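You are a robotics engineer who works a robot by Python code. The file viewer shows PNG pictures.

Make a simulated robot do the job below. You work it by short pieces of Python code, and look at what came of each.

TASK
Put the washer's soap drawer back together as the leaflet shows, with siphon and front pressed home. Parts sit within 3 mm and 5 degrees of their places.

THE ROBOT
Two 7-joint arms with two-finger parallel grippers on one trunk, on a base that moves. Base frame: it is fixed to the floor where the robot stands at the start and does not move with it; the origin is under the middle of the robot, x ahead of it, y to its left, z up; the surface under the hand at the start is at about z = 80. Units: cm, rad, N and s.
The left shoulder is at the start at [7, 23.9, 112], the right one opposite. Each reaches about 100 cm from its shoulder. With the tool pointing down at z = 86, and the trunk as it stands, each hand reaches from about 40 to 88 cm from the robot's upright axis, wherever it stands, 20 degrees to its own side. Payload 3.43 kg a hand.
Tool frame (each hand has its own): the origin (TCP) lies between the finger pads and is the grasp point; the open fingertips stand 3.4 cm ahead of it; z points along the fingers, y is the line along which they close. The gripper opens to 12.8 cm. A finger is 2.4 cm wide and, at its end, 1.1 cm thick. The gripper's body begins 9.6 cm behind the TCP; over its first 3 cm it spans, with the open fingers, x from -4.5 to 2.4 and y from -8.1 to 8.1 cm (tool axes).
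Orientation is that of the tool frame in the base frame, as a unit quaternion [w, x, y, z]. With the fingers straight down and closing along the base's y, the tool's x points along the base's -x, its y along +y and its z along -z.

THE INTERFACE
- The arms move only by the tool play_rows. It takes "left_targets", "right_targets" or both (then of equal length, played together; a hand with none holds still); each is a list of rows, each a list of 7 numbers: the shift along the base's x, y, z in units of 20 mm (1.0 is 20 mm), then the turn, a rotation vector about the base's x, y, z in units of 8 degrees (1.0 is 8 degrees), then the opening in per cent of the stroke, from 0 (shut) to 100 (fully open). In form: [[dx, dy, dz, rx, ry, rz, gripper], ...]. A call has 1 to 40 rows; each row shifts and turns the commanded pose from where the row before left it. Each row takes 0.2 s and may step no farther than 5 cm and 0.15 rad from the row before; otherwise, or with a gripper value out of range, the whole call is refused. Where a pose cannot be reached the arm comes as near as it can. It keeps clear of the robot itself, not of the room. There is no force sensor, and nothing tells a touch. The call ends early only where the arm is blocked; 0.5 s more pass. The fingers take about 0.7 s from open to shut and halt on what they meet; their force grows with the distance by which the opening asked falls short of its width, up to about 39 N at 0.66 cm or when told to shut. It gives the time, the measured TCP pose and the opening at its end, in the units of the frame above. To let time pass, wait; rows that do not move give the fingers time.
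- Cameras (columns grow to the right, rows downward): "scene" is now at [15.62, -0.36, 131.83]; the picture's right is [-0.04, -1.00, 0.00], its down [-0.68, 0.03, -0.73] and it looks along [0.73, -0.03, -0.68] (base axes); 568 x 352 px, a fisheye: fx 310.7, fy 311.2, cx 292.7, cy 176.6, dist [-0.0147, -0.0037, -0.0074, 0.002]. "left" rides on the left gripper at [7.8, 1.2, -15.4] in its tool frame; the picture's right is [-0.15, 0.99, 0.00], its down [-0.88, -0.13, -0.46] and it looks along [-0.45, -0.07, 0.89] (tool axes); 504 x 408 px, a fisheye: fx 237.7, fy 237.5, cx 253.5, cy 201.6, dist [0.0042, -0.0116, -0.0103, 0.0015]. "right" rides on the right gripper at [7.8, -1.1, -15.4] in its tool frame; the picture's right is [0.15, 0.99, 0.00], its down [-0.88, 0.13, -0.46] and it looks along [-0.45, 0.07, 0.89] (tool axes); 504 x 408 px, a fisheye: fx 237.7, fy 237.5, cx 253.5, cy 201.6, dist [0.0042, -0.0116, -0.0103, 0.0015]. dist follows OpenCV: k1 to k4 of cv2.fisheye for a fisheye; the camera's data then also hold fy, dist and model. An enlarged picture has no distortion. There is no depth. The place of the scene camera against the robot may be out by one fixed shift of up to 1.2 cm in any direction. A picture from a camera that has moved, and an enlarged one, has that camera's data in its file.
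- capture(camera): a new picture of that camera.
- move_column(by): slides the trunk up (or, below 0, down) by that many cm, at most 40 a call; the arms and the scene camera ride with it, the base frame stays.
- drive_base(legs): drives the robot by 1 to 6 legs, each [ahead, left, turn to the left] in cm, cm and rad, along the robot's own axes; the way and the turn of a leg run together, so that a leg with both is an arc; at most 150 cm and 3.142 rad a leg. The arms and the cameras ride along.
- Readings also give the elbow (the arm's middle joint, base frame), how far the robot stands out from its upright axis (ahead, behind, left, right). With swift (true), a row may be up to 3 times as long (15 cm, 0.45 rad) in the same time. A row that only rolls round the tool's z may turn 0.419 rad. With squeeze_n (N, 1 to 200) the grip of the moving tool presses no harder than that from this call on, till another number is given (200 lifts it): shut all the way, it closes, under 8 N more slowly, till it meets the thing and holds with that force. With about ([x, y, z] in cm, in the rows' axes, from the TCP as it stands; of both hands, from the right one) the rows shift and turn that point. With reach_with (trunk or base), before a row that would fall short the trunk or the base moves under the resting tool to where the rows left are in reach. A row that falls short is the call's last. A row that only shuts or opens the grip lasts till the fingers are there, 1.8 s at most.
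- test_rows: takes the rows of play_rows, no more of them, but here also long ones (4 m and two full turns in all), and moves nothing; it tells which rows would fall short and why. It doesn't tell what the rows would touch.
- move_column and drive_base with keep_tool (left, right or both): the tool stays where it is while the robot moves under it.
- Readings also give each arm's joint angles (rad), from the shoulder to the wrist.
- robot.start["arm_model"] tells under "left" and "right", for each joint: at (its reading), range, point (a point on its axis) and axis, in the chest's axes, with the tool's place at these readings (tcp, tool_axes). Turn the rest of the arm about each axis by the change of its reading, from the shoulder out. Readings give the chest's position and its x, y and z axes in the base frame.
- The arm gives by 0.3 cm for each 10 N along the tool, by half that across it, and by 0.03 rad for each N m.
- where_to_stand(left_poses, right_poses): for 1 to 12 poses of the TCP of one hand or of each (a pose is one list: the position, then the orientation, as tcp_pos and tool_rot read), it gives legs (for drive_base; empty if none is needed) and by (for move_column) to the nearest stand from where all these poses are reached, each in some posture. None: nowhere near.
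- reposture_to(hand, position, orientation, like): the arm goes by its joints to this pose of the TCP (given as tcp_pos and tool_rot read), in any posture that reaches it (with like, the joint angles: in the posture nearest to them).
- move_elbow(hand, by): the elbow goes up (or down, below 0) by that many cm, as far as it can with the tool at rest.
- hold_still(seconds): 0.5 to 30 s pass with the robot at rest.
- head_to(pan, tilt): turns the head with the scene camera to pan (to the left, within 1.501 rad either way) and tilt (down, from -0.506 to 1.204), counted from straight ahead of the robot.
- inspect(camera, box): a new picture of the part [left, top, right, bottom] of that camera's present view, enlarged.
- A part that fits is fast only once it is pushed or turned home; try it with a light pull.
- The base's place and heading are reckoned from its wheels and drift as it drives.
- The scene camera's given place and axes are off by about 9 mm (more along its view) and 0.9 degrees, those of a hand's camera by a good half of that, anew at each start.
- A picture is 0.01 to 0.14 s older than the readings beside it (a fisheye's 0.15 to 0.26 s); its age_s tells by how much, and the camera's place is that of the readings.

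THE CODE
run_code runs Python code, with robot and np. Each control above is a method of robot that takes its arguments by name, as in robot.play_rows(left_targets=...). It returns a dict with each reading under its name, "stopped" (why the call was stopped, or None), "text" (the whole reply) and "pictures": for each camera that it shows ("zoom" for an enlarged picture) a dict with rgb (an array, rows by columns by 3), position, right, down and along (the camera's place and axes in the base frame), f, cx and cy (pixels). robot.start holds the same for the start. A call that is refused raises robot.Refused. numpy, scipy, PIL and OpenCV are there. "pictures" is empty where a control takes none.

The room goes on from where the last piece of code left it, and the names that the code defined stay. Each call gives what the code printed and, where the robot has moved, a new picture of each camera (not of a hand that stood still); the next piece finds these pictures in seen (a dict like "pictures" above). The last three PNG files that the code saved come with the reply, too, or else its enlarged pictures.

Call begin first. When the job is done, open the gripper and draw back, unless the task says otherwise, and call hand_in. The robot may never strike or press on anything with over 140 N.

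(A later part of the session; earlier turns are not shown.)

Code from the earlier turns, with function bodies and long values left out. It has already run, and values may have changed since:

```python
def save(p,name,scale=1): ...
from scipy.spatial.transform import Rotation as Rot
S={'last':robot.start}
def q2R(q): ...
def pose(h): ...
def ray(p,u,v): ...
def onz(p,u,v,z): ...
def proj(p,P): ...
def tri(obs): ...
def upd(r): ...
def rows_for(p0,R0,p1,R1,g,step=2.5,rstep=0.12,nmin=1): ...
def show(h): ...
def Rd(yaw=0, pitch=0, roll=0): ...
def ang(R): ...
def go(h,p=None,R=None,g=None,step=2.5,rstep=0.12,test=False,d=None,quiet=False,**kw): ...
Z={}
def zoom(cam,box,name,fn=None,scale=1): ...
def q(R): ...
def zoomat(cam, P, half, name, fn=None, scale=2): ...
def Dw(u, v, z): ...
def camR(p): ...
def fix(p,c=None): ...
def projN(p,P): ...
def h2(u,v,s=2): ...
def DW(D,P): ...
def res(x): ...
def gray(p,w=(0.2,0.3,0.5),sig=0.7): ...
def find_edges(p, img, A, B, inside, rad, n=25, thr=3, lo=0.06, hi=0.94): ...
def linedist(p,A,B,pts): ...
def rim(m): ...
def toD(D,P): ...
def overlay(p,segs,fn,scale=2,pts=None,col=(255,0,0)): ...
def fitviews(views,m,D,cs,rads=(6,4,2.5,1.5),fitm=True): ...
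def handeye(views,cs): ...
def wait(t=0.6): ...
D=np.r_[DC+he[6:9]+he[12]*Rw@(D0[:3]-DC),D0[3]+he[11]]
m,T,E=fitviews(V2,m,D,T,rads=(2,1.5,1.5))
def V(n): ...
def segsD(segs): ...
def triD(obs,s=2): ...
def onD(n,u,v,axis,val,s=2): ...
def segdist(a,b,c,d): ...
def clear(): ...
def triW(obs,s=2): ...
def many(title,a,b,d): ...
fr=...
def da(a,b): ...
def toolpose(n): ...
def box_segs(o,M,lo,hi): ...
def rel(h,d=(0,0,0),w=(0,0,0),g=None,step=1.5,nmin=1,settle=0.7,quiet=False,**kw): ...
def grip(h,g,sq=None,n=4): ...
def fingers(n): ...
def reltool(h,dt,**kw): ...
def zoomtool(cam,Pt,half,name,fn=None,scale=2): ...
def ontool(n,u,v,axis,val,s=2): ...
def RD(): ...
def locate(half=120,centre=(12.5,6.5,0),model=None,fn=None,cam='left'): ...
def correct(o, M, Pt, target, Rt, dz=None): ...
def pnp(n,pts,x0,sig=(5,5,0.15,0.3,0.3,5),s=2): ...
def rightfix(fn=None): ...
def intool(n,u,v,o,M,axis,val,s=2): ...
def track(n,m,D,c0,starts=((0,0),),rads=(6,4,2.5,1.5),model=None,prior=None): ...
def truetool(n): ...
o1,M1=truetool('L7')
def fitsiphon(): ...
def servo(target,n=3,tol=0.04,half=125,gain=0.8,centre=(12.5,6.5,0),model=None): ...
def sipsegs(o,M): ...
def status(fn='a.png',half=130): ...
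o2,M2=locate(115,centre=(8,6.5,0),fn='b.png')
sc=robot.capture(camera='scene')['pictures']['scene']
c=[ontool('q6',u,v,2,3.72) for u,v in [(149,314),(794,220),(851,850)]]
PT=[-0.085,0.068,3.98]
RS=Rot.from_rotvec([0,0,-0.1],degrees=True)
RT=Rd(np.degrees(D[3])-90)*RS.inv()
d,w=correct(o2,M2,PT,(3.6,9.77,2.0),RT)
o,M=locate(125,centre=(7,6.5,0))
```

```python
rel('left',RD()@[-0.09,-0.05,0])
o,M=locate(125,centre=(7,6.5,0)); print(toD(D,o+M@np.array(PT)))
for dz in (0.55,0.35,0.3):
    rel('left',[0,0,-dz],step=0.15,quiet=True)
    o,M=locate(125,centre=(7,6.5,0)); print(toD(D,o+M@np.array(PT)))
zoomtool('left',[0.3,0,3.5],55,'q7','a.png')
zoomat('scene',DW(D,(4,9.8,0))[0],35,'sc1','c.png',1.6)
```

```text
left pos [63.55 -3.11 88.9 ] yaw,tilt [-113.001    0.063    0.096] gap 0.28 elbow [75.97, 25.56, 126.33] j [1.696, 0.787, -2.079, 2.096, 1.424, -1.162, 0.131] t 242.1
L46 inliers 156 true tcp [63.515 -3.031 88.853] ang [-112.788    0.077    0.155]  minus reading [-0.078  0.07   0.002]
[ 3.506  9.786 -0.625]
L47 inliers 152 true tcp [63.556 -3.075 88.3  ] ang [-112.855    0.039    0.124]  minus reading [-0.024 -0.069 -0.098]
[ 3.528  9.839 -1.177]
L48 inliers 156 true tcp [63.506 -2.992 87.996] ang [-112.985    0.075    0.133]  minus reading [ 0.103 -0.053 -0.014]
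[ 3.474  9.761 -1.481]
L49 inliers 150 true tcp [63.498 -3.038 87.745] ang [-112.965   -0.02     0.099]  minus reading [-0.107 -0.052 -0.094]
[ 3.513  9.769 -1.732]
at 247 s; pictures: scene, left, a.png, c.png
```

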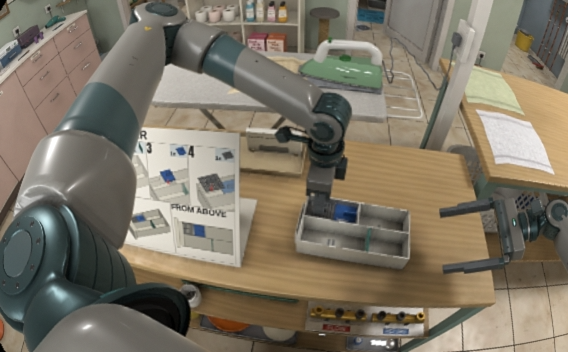

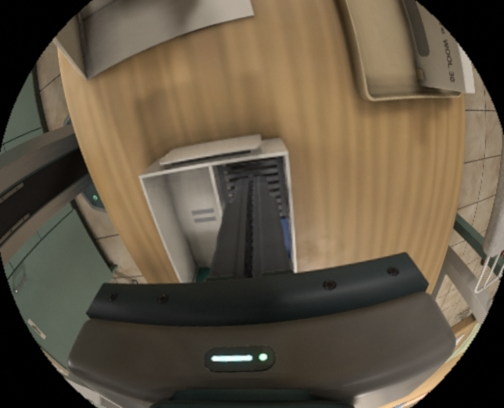

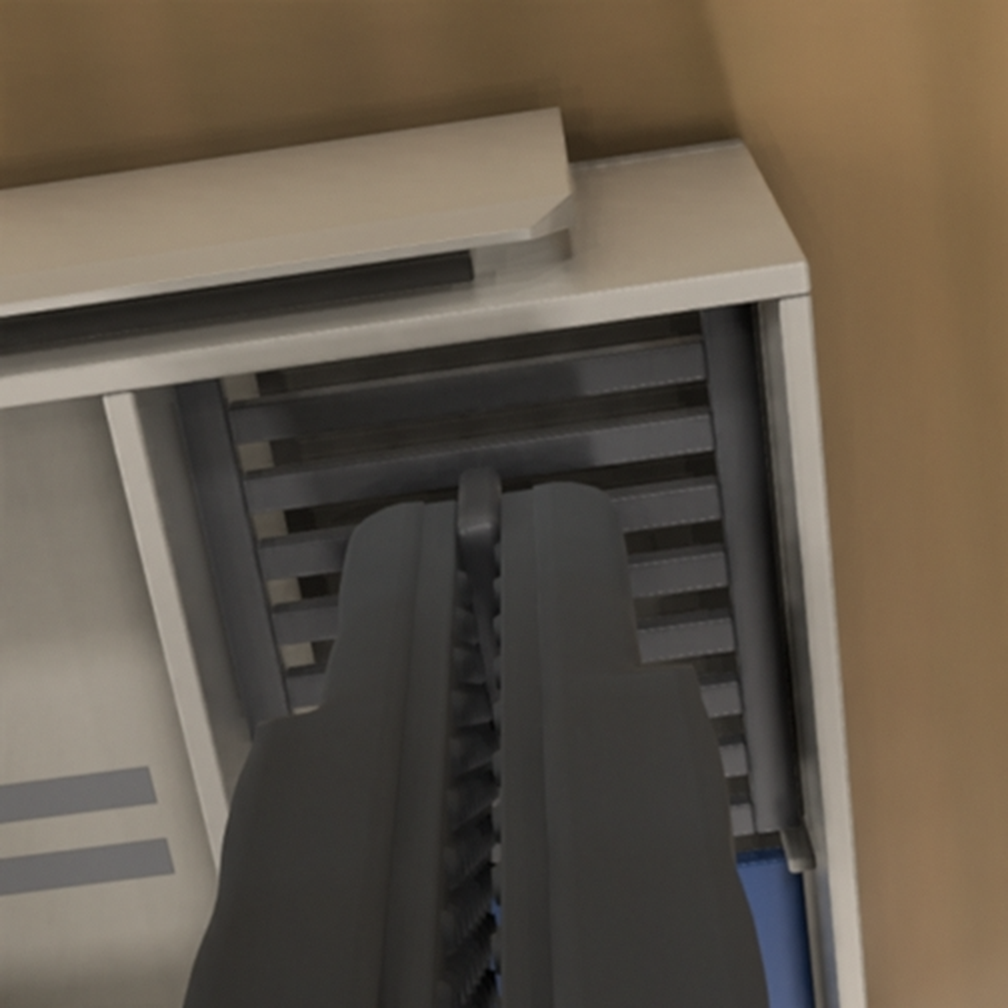

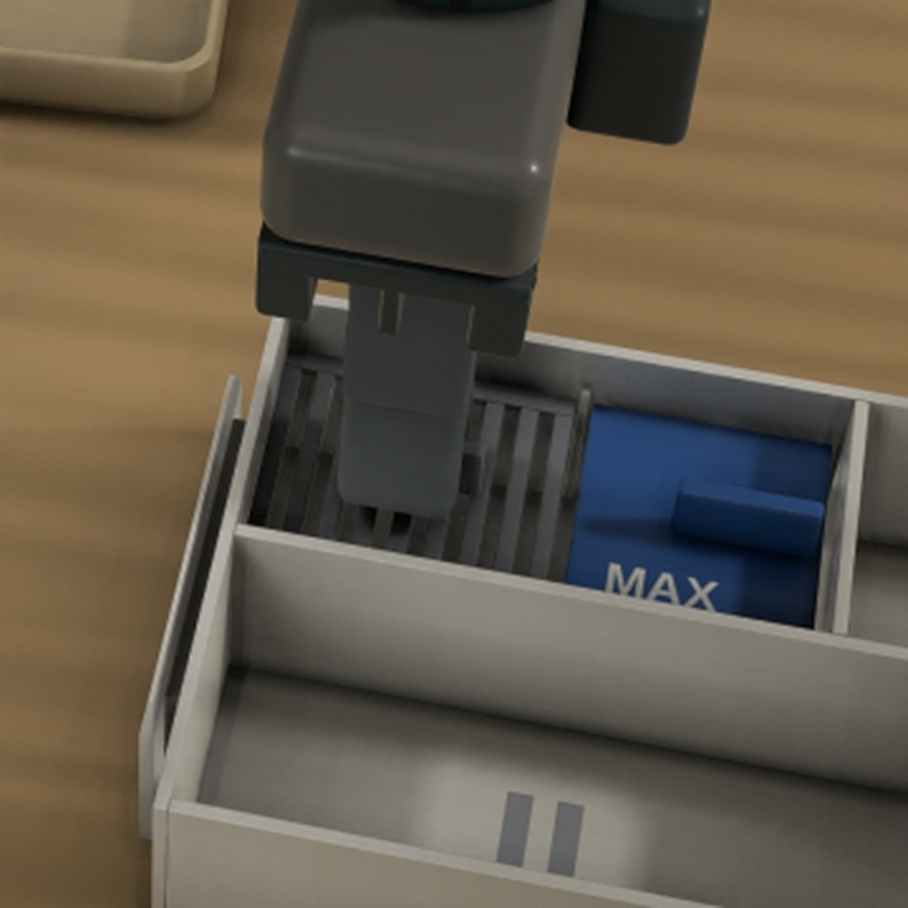

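```python
rel('left',[0,0,-0.15]); o,M=locate(125,centre=(7,6.5,0)); print(toD(D,o+M@np.array(PT)))
grip('left',12)
rel('left',[0,0,4],step=0.8,settle=0,quiet=True); rel('left',RD()@[4,-2,8],step=2,g=100)
o,M=locate(110)
zoomat('left',DW(D,(6,9,-1.5))[0],60,'k1','a.png'); T['k1']=T[S['n']]
zoomat('left',DW(D,(0,6.5,-1.5))[0],55,'k1r','b.png'); T['k1r']=T[S['n']]
go('left',DW(D,(8,8,14))[0],Rd(-202.85,12)); wait(0.8); clear()
o,M=locate(115)
zoomat('left',DW(D,(6,9,-1.5))[0],65,'k2','c.png'); T['k2']=T[S['n']]
```

```text
left pos [63.73 -3.07 87.84] yaw,tilt [-113.097   -0.191    0.126] gap 0.28 elbow [75.67, 25.06, 125.83] j [1.672, 0.78, -2.084, 2.082, 1.405, -1.154, 0.133] t 248.1
L50 inliers 147 true tcp [63.521 -3.074 87.733] ang [-112.916   -0.183    0.045]  minus reading [-0.009 -0.138 -0.096]
[ 3.526  9.8   -1.745]
left pos [63.66 -3.15 87.58] yaw,tilt [-113.001   -0.254    0.031] gap 1.57 elbow [76.19, 25.22, 125.65] j [1.669, 0.78, -2.084, 2.082, 1.401, -1.152, 0.134] t 250.0
left pos [60.29 -6.04 99.74] yaw,tilt [-113.001    0.126    0.191] gap 12.79 elbow [75.09, 23.15, 132.91] j [1.871, 0.719, -1.972, 2.14, 1.651, -1.281, 0.18] t 253.9
L51 inliers 389 true tcp [60.219 -6.146 99.566] ang [-112.884    0.029    0.047]  minus reading [ 0.071 -0.068  0.028]
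left pos [60.03 -6.53 99.31] yaw,tilt [156.917  12.095  -0.109] gap 12.79 elbow [75.39, 23.06, 129.33] j [1.756, 0.733, -1.855, 1.988, 1.845, -1.365, -1.573] t 257.3
leaflet clearance: forearm axis 20.3, hand axis 20.9, camera 25.7
L52 inliers 394 true tcp [60.016 -6.462 99.307] ang [157.09   12.111  -0.105]  minus reading [ 0.078 -0.053  0.001]
at 258 s; pictures: scene, left, a.png, b.png, c.png
```

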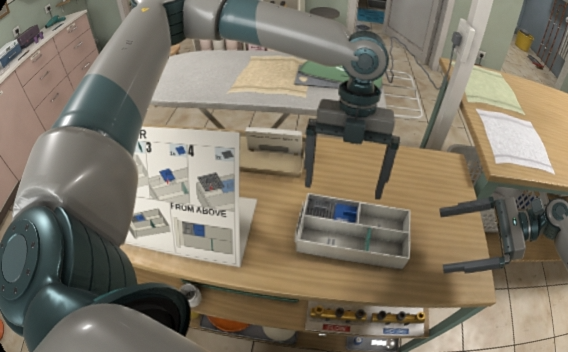

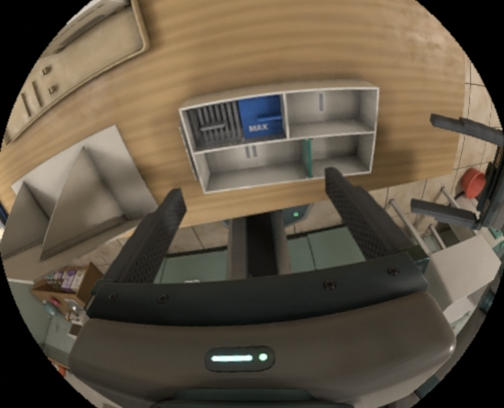

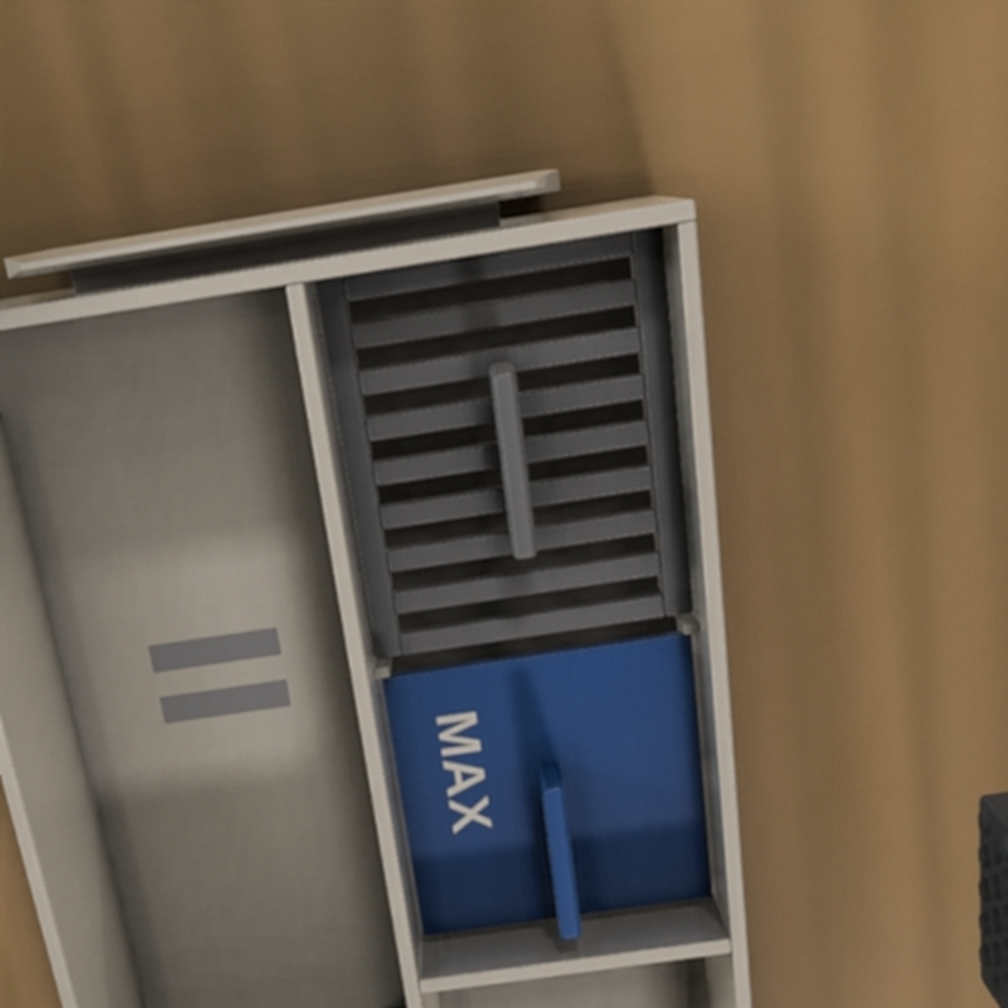

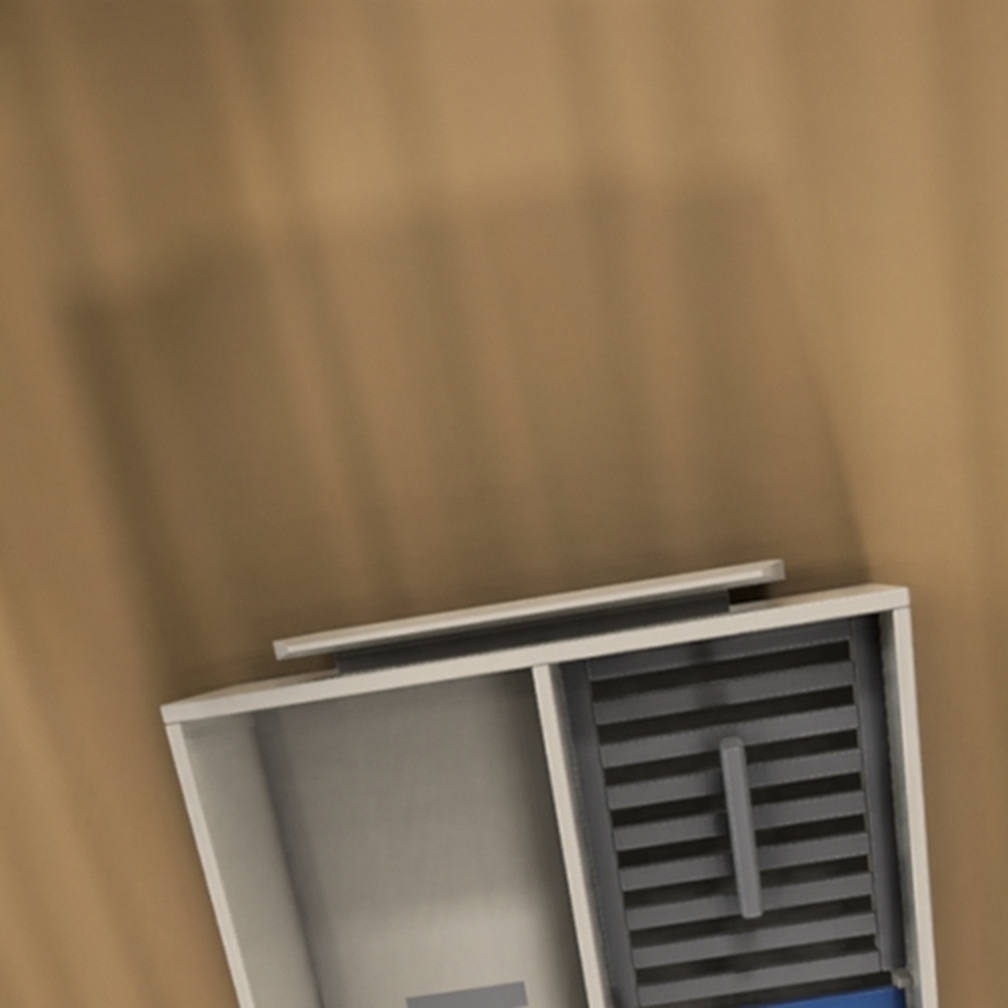

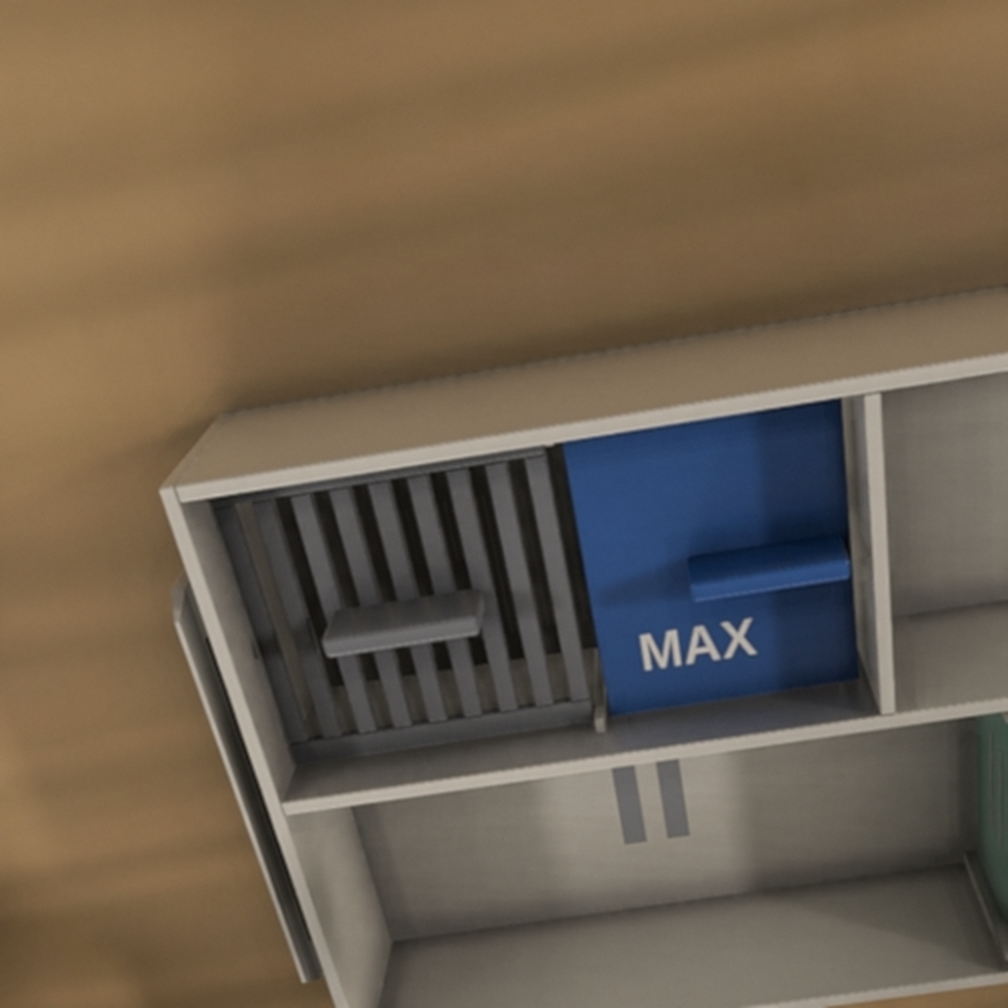

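```python
print('grid tab',triD([('k1',501,367),('k2',328,647)]),triD([('k1',526,556),('k2',478,626)]))
print('grid bar corner',triD([('k1',665,617),('k2',546,457)]),triD([('k1',400,656),('k2',591,700)]))
print('siphon tab',triD([('k1',551,783),('k2',693,591)]),triD([('k1',570,938),('k2',849,571)]))
print('siphon corner',triD([('k1',424,935),('k2',858,678)]))
print('MAX',triD([('k1',437,716),('k2',645,671)]),triD([('k1',491,828),('k2',750,618)]))
print('rail (z=-0.6)',[onD('k1',u,v,2,-0.6) for u,v in [(5,259),(9,278),(557,170),(560,189)]])
print('rail top (z=-0.1)',[onD('k1',u,v,2,-0.1) for u,v in [(18,270),(545,181)]])
print('neck',[onD('k1',u,v,2,-0.6) for u,v in [(72,272),(499,203),(500,220)]])
print('rail d4r',[onD('d4r',u,v,0,-0.75) for u,v in [(283,501),(263,541),(277,554),(673,433),(700,463),(684,481)]])
print('neck d4r',[onD('d4r',u,v,0,0) for u,v in [(319,569),(652,512)]])
print('rail near',triD([('k1',5,259),('d4r',263,541)]),'far',triD([('k1',557,170),('d4r',700,463),('k2',173,603)]))
```

```text
grid tab (array([ 2.08 ,  9.737, -0.249]), [0.056, 0.056]) (array([5.061, 9.785, 0.025]), [0.036, 0.036])
grid bar corner (array([ 6.78 , 12.169, -1.471]), [0.028, 0.028]) (array([ 6.8  ,  7.345, -1.557]), [0.007, 0.007])
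siphon tab (array([ 9.16 ,  9.751, -0.194]), [0.036, 0.036]) (array([12.083,  9.768,  0.101]), [0.012, 0.012])
siphon corner (array([12.307,  6.976, -1.536]), [0.003, 0.003])
MAX (array([ 7.987,  7.845, -1.445]), [0.026, 0.026]) (array([10.247,  8.58 , -1.424]), [0.018, 0.018])
rail (z=-0.6) [array([-0.671,  2.117, -0.6  ]), array([-0.39,  2.11, -0.6 ]), array([-0.67 , 11.021, -0.6  ]), array([-0.398, 11.037, -0.6  ])]
rail top (z=-0.1) [array([-0.491,  2.396, -0.1  ]), array([-0.55, 10.79, -0.1 ])]
neck [array([-0.331,  3.135, -0.6  ]), array([-0.338, 10.06 , -0.6  ]), array([-0.095, 10.044, -0.6  ])]
rail d4r [array([-0.75 ,  2.099, -4.751]), array([-0.75 ,  2.133, -0.359]), array([-0.75 ,  2.589,  1.225]), array([-0.75 , 10.972, -4.454]), array([-0.75 , 10.995, -0.366]), array([-0.75 , 10.477,  1.155])]
neck d4r [array([ 0.   ,  3.014, -1.177]), array([ 0.   , 10.058, -1.004])]
rail near (array([-0.668,  2.044, -0.915]), [0.001, 0.001]) far (array([-0.663, 10.968, -0.494]), [0.047, 0.081, 0.118])
at 258 s; pictures: none, as the robot has not moved
```

```python
FC=np.mean([fr[k] for k in ('NL','NR','FL','FR')],0); print(FC)
go('left',[76,-8,105],Rd(-125),g=26,quiet=True)
go('left',[FC[0]-0.95,FC[1]-2.85,100],Rd(-108.45),g=100); wait(0.8); clear()
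zoomat('left',FC,90,'f3','a.png')
go('left',[FC[0],FC[1],94],Rd(-108.45),g=26); wait(0.8); clear()
zoomat('left',FC+[0.5,1.5,0],110,'f4','b.png')
```

```text
[88.444  4.052 88.172]
left pos [87.54  1.6  99.71] yaw,tilt [-108.552    0.052   -0.32 ] gap 12.75 elbow [75.77, 33.1, 129.68] j [1.847, 0.956, -2.007, 1.532, 1.74, -1.368, -0.583] t 263.1
leaflet clearance: forearm axis 22.5, hand axis 21.3, camera 24.1
left pos [88.35  3.84 93.94] yaw,tilt [-108.232   -0.093    0.067] gap 3.36 elbow [75.33, 34.36, 127.43] j [1.768, 0.99, -2.04, 1.531, 1.693, -1.271, -0.604] t 265.0
leaflet clearance: forearm axis 18.9, hand axis 21.0, camera 22.3
at 266 s; pictures: scene, left, a.png, b.png
```

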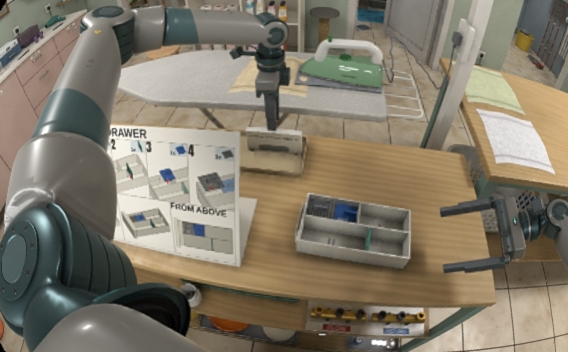

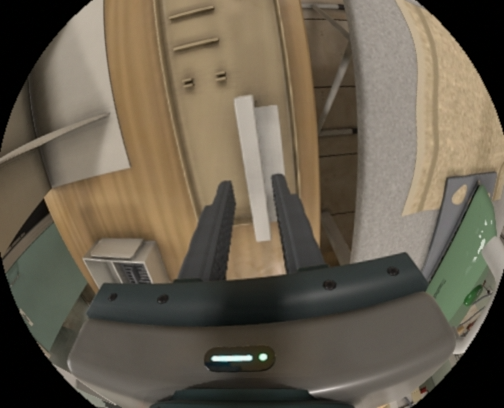

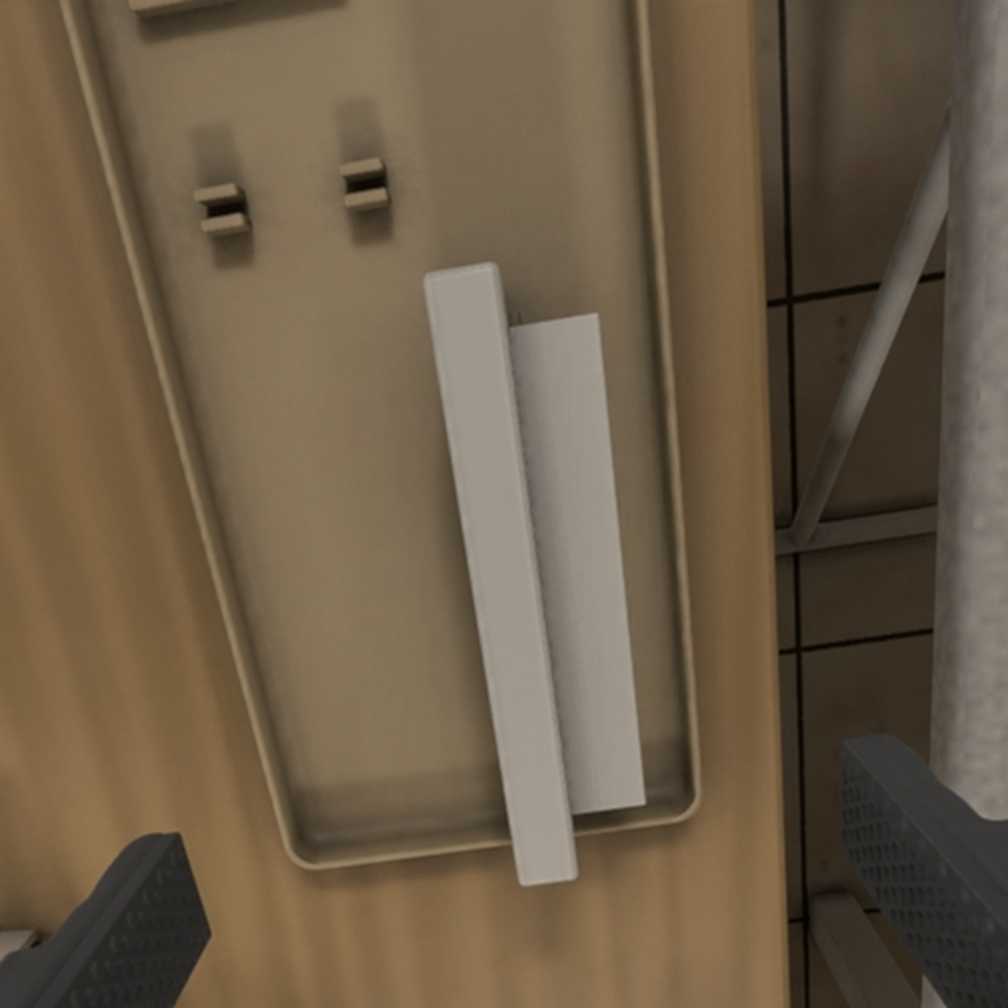

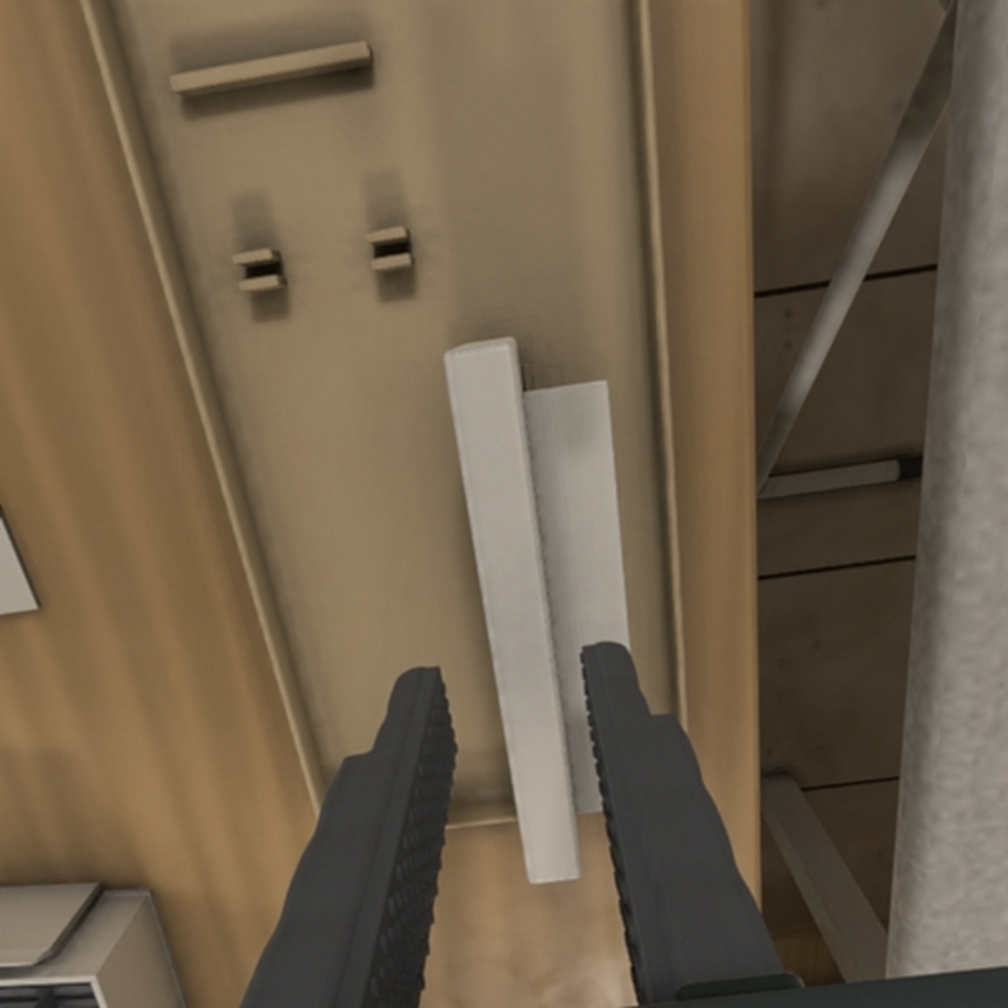

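```python
for n,pts,lp_ in (('f3',[(423,275),(497,262),(578,880),(520,886)],[(598,313),(645,804),(510,327)]),('f4',[(444,353),(516,340),(580,879),(528,884)],[(606,380),(525,392)])):
    zt=toolpose(n)[0][2]-88.17; print(n,zt,[ontool(n,u,v,2,zt) for u,v in pts],[ontool(n,u,v,2,zt+1.91) for u,v in lp_])
c=[ontool('f4',u,v,2,zt) for u,v in [(444,353),(516,340),(580,879),(528,884)]]; cc=np.mean(c,0); dv=(c[0]+c[1]-c[2]-c[3]); yw=np.degrees(np.arctan2(dv[1],dv[0])); print(cc,yw)
rel('left',pose('left')[1].apply([cc[0],cc[1]-0.07,cc[2]-1.69-0.6]),[0,0,-yw],g=21,step=1); clear()
zoomtool('left',[1,0,2],125,'f5','a.png')
```

```text
f3 11.533979761186416 [array([10.488, -0.48 , 11.534]), array([10.499,  1.203, 11.534]), array([-5.035,  1.224, 11.534]), array([-4.989, -0.463, 11.534])] [array([ 9.232,  3.472, 13.444]), array([-3.751,  3.489, 13.444]), array([ 9.24 ,  1.306, 13.444])]
f4 5.640462381159253 [array([ 8.025, -0.524,  5.64 ]), array([8.057, 1.184, 5.64 ]), array([-7.388,  0.982,  5.64 ]), array([-7.347, -0.666,  5.64 ])] [array([6.768, 3.339, 7.55 ]), array([6.781, 1.229, 7.55 ])]
[0.337 0.244 5.64 ] 0.6407987978231252
left pos [88.76  4.14 90.64] yaw,tilt [-108.552   -0.134   -0.186] gap 2.64 elbow [75.69, 33.38, 126.2] j [1.719, 0.977, -2.066, 1.497, 1.686, -1.206, -0.63] t 267.9
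leaflet clearance: forearm axis 17.4, hand axis 21.3, camera 22.4
at 268 s; pictures: scene, left, a.png
```

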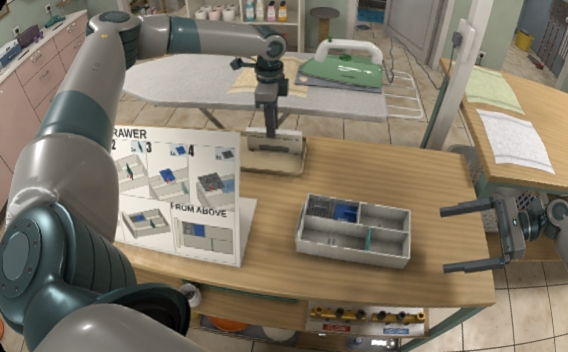

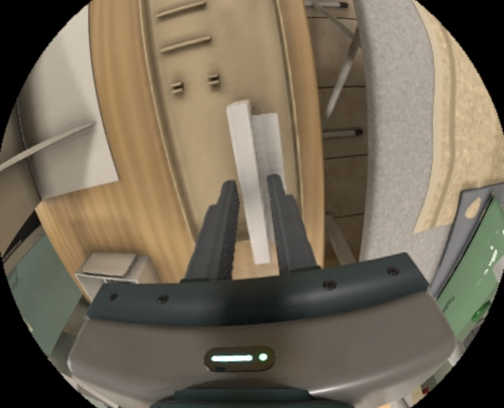

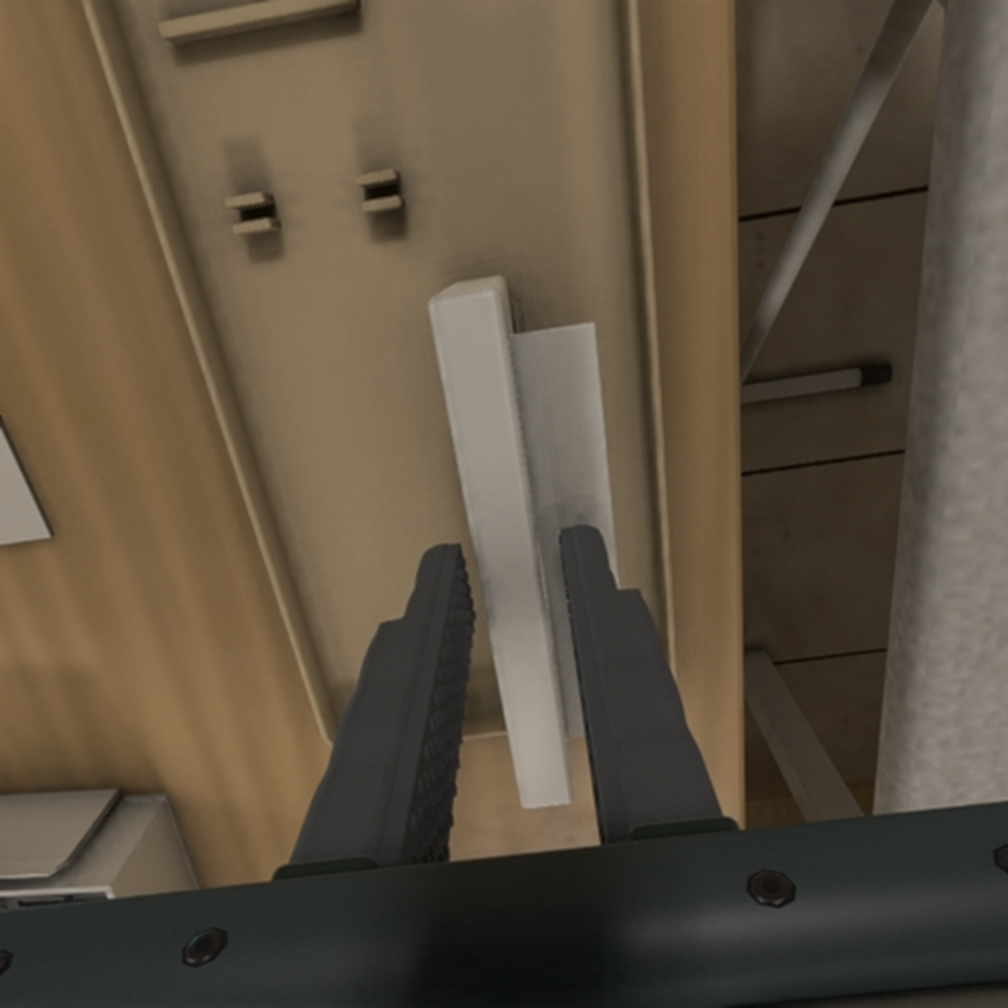

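```python
zt=toolpose('f5')[0][2]-88.17
c=[ontool('f5',u,v,2,zt) for u,v in [(428,301),(501,290),(571,802),(521,808)]]; cc=np.mean(c,0); dv=(c[0]+c[1]-c[2]-c[3]); yw=np.degrees(np.arctan2(dv[1],dv[0])); print(c,cc,yw)
rel('left',pose('left')[1].apply([cc[0],cc[1]-0.07,cc[2]-1.72]),[0,0,-yw],step=0.3)
zoomtool('left',[1,0,2],125,'f6','b.png')
grip('left',0,sq=12); grip('left',0,sq=200,n=2)
zoomtool('left',[1,0,2],125,'f7','a.png')
```

```text
[array([ 7.542, -0.923,  2.458]), array([7.533, 0.786, 2.458]), array([-7.817,  0.715,  2.458]), array([-7.837, -0.923,  2.458])] [-0.145 -0.086  2.458] 0.13164653103035226
left pos [88.55  3.97 89.97] yaw,tilt [-108.964   -0.187    0.133] gap 2.64 elbow [75.87, 33.19, 125.71] j [1.707, 0.976, -2.066, 1.504, 1.672, -1.192, -0.621] t 269.8
left pos [88.5   3.97 89.96] yaw,tilt [-108.965   -0.093    0.067] gap 1.7 elbow [75.87, 33.19, 125.71] j [1.707, 0.976, -2.066, 1.506, 1.674, -1.194, -0.621] t 272.2
left pos [88.48  3.97 90.02] yaw,tilt [-108.965   -0.067   -0.093] gap 1.67 elbow [75.85, 33.68, 125.69] j [1.707, 0.976, -2.065, 1.506, 1.674, -1.196, -0.62] t 274.2
at 274 s; pictures: scene, left, b.png, a.png
```

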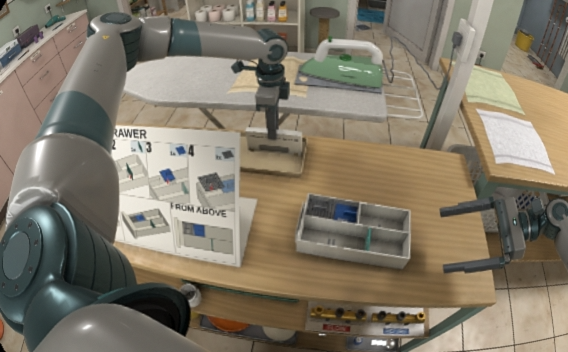

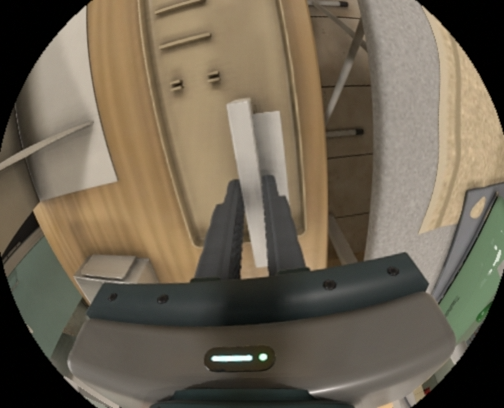

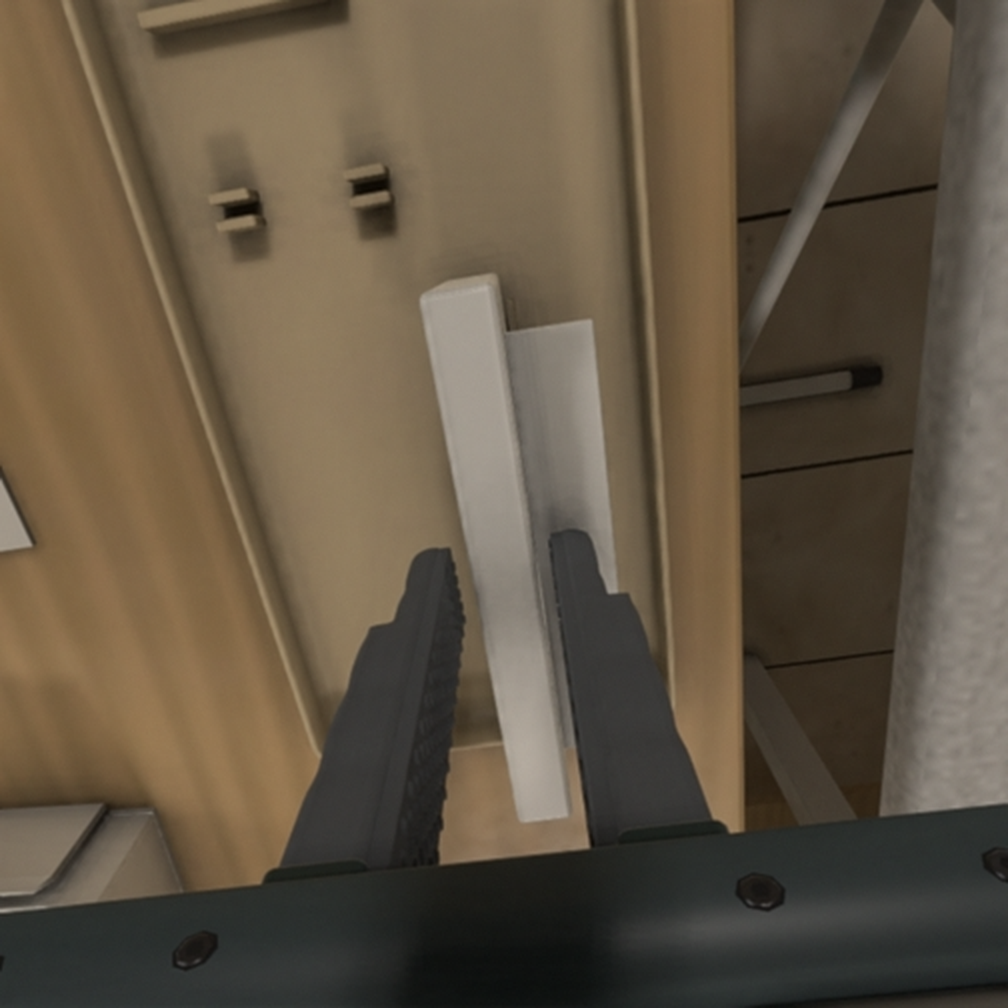

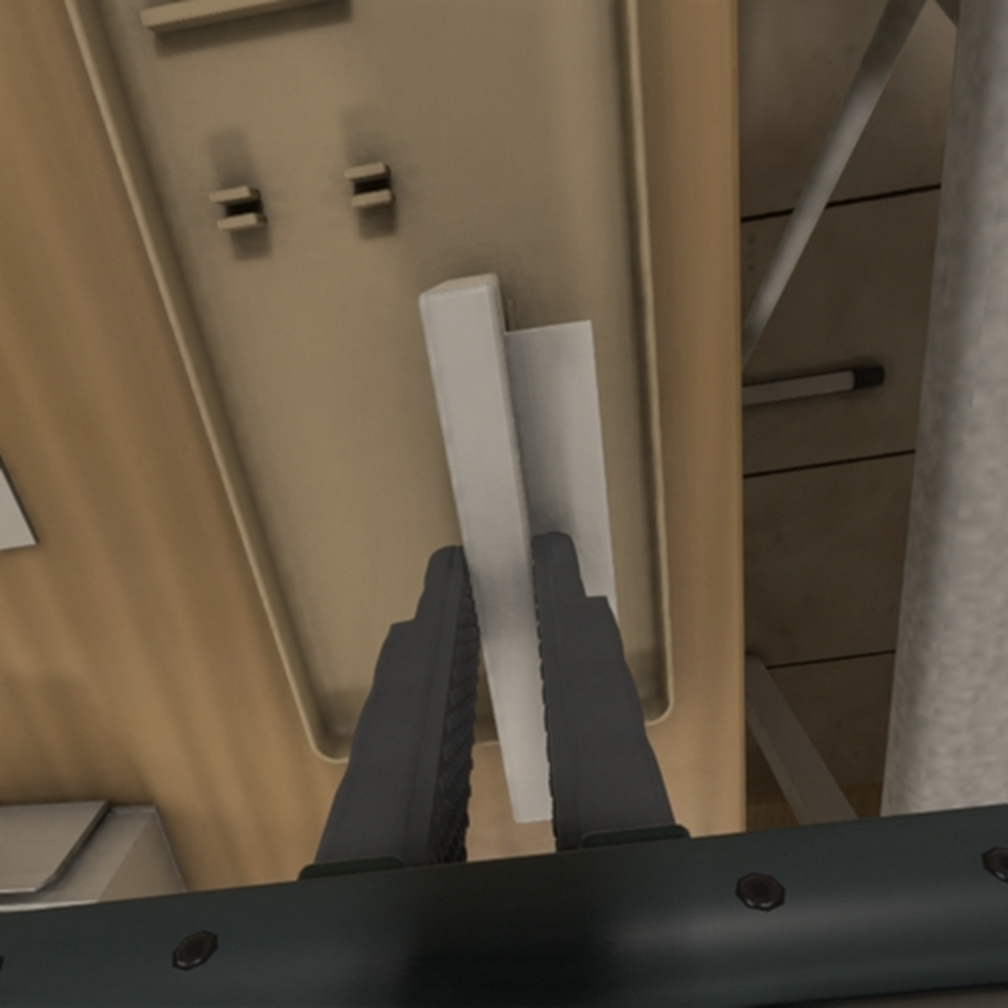

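```python
rel('left',[0,0,3],step=0.5,settle=0,quiet=True); rel('left',[0,0,11],step=2,settle=0.3)
go('left',[73,-14,105],Rd(-150),quiet=True,step=2,rstep=0.08); clear()
go('left',DW(D,(16,5,17))[0],Rd(-202.85),step=2,rstep=0.08); wait(0.8); clear()
o1,M1=locate(105)
zoomat('right',o1+M1@[0,1,5.5],85,'rf1','a.png'); T['rf1']=T['R39']
zoomtool('left',[1,0,2],125,'f8','b.png')
```

```text
Traceback (most recent call last):
  File "code68", line 2, in <module>
    rel('left',[0,0,3],step=0.5,settle=0,quiet=True); rel('left',[0,0,11],step=2,settle=0.3)
                                                      ~~~^^^^^^^^^^^^^^^^^^^^^^^^^^^^^^^^^^^
  File "code28", line 7, in rel
    if settle: wait(settle)
               ~~~~^^^^^^^^
  File "code20", line 2, in wait
    def wait(t=0.6): return upd(robot.hold_still(seconds=t))
                                ~~~~~~~~~~~~~~~~^^^^^^^^^^^
Refused: 0.3 is not a number from 0.5 to 30
at 278 s; pictures: scene, left
```

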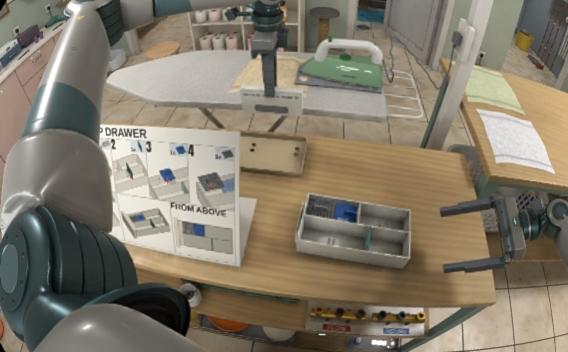

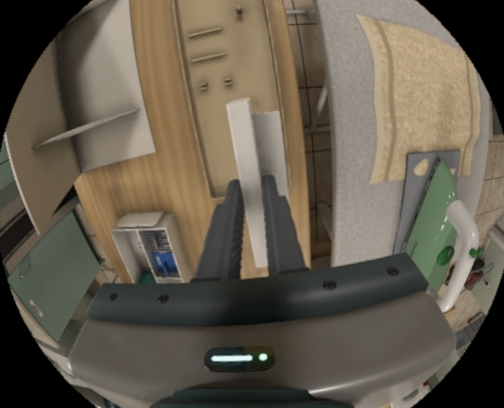

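```python
wait(0.5); show('left')
go('left',[73,-14,105],Rd(-150),quiet=True,step=2,rstep=0.08); clear()
go('left',DW(D,(16,5,17))[0],Rd(-202.85),step=2,rstep=0.08); wait(0.8); clear()
o1,M1=locate(105)
zoomat('right',o1+M1@[0,1,5.5],85,'rf1','a.png'); T['rf1']=T['R39']
zoomtool('left',[1,0,2],125,'f8','b.png')
```

```text
left pos [ 88.31   4.09 104.02] yaw,tilt [-108.965   -0.067   -0.093] gap 1.67 elbow [74.71, 35.48, 131.63] j [1.932, 1.002, -2.012, 1.538, 1.765, -1.445, -0.632] t 278.2
leaflet clearance: forearm axis 26.3, hand axis 26.8, camera 29.8
left pos [ 54.4  -12.7  102.64] yaw,tilt [157.268  -0.158   0.202] gap 1.67 elbow [72.7, 14.55, 133.69] j [1.843, 0.522, -1.843, 2.065, 1.71, -1.342, -1.257] t 284.7
leaflet clearance: forearm axis 26.0, hand axis 29.0, camera 32.8
L53 inliers 309 true tcp [ 54.294 -12.752 102.601] ang [157.421  -0.297   0.004]  minus reading [ 0.068 -0.029 -0.043]
at 285 s; pictures: scene, left, a.png, b.png
```

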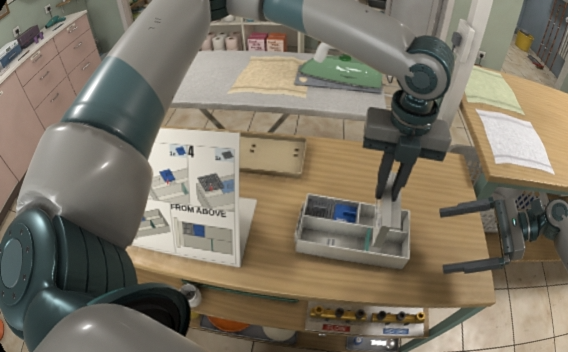

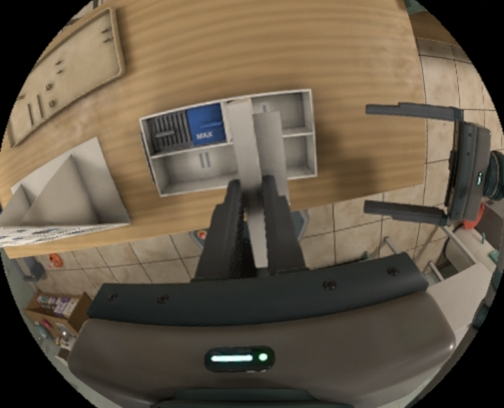

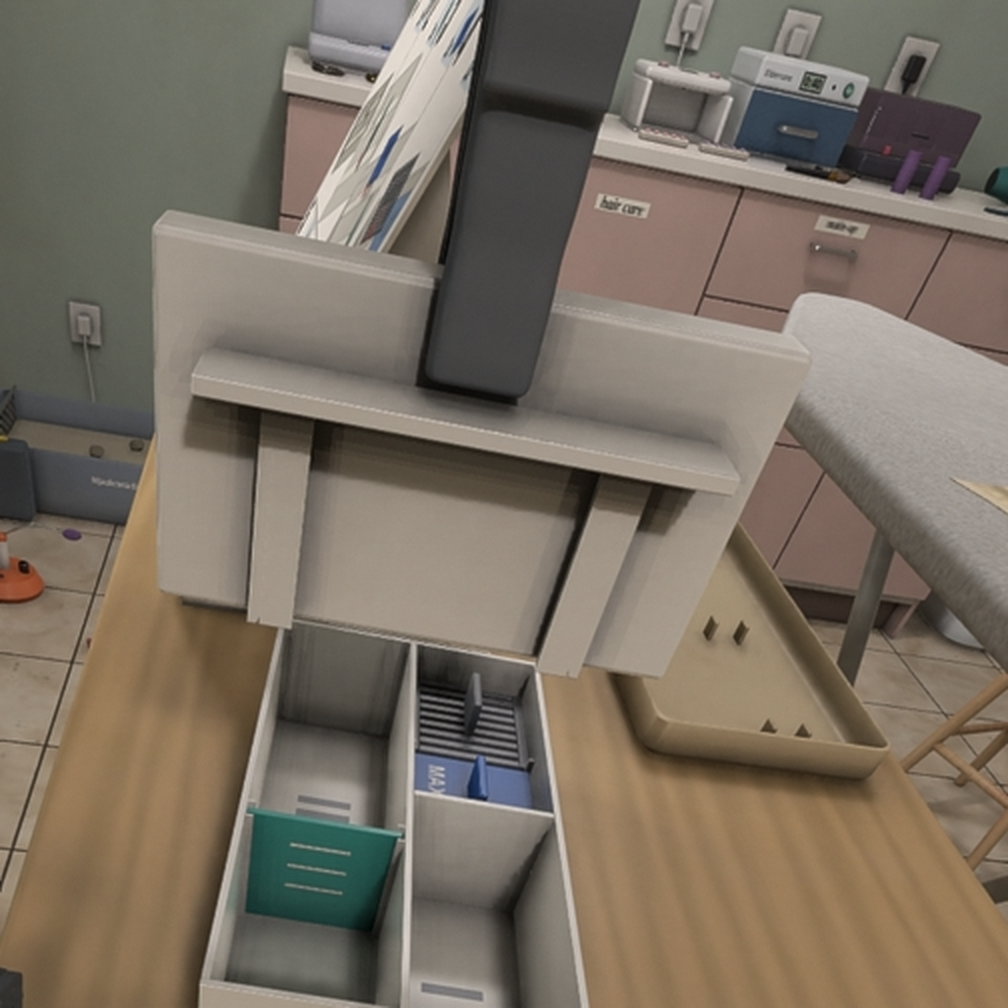

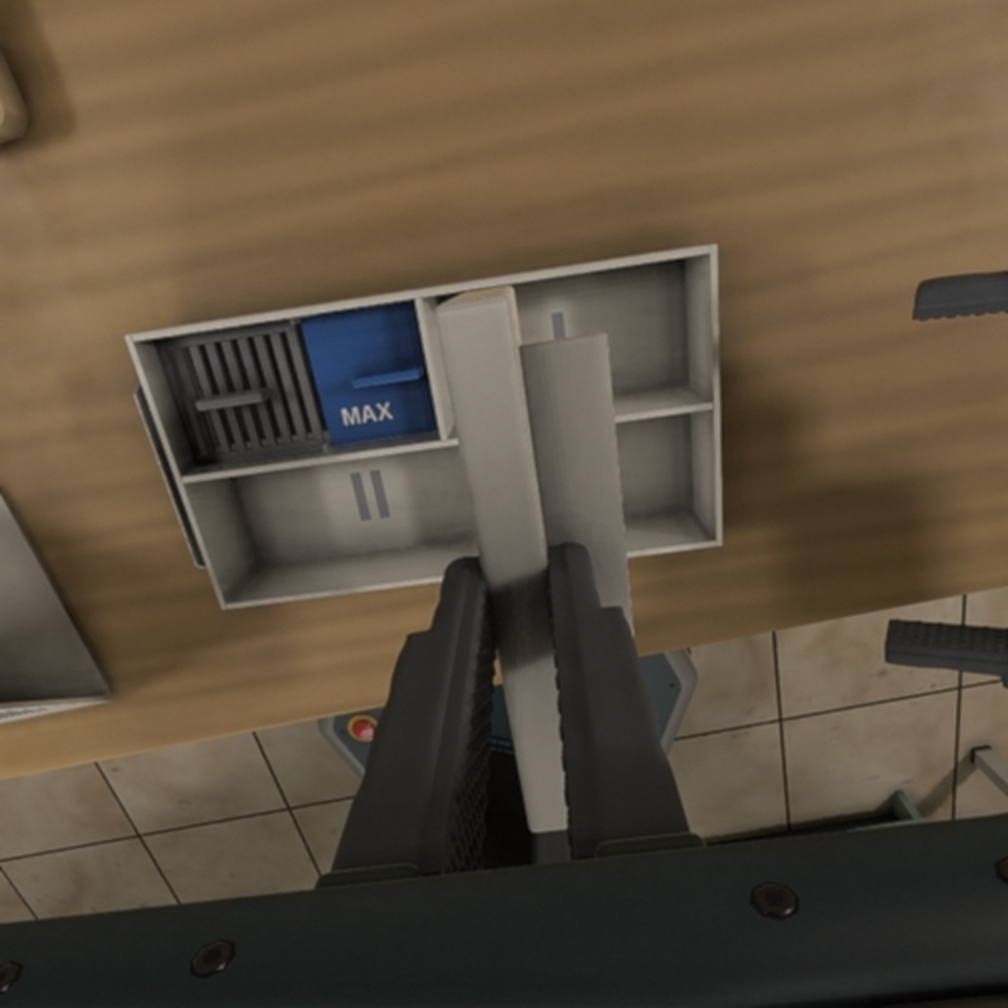

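```python
Rt=Rot.from_rotvec(-RD()[:,1]*np.radians(52))*Rd(-202.85)
P=DW(D,(17,5,16))[0]
go('left',P,Rt,test=True)
go('left',P,Rt,rstep=0.06); wait(0.8); clear()
o2,M2=toolpose(zoomtool('left',[1,0,2],125,'f9') and 'f9')
zoomat('right',o2+M2@[0,1,8],100,'rf2','a.png'); T['rf2']=T['R39']
zoomat('right',o2+M2@[4.3,1.2,9.3],42,'rf2a','b.png'); T['rf2a']=T['R39']
zoomat('right',o2+M2@[-4.3,1.2,9.3],42,'rf2b','c.png'); T['rf2b']=T['R39']
```

```text
every row is in reach
left pos [ 54.05 -13.7  101.51] yaw,tilt [157.307  -0.21   51.573] gap 1.67 elbow [75.39, 33.64, 121.18] j [1.47, 0.986, -1.705, 2.311, 1.138, -0.565, -1.271] t 289.3
leaflet clearance: forearm axis 12.0, hand axis 15.6, camera 19.7
at 290 s; pictures: scene, left, a.png, b.png, c.png
```

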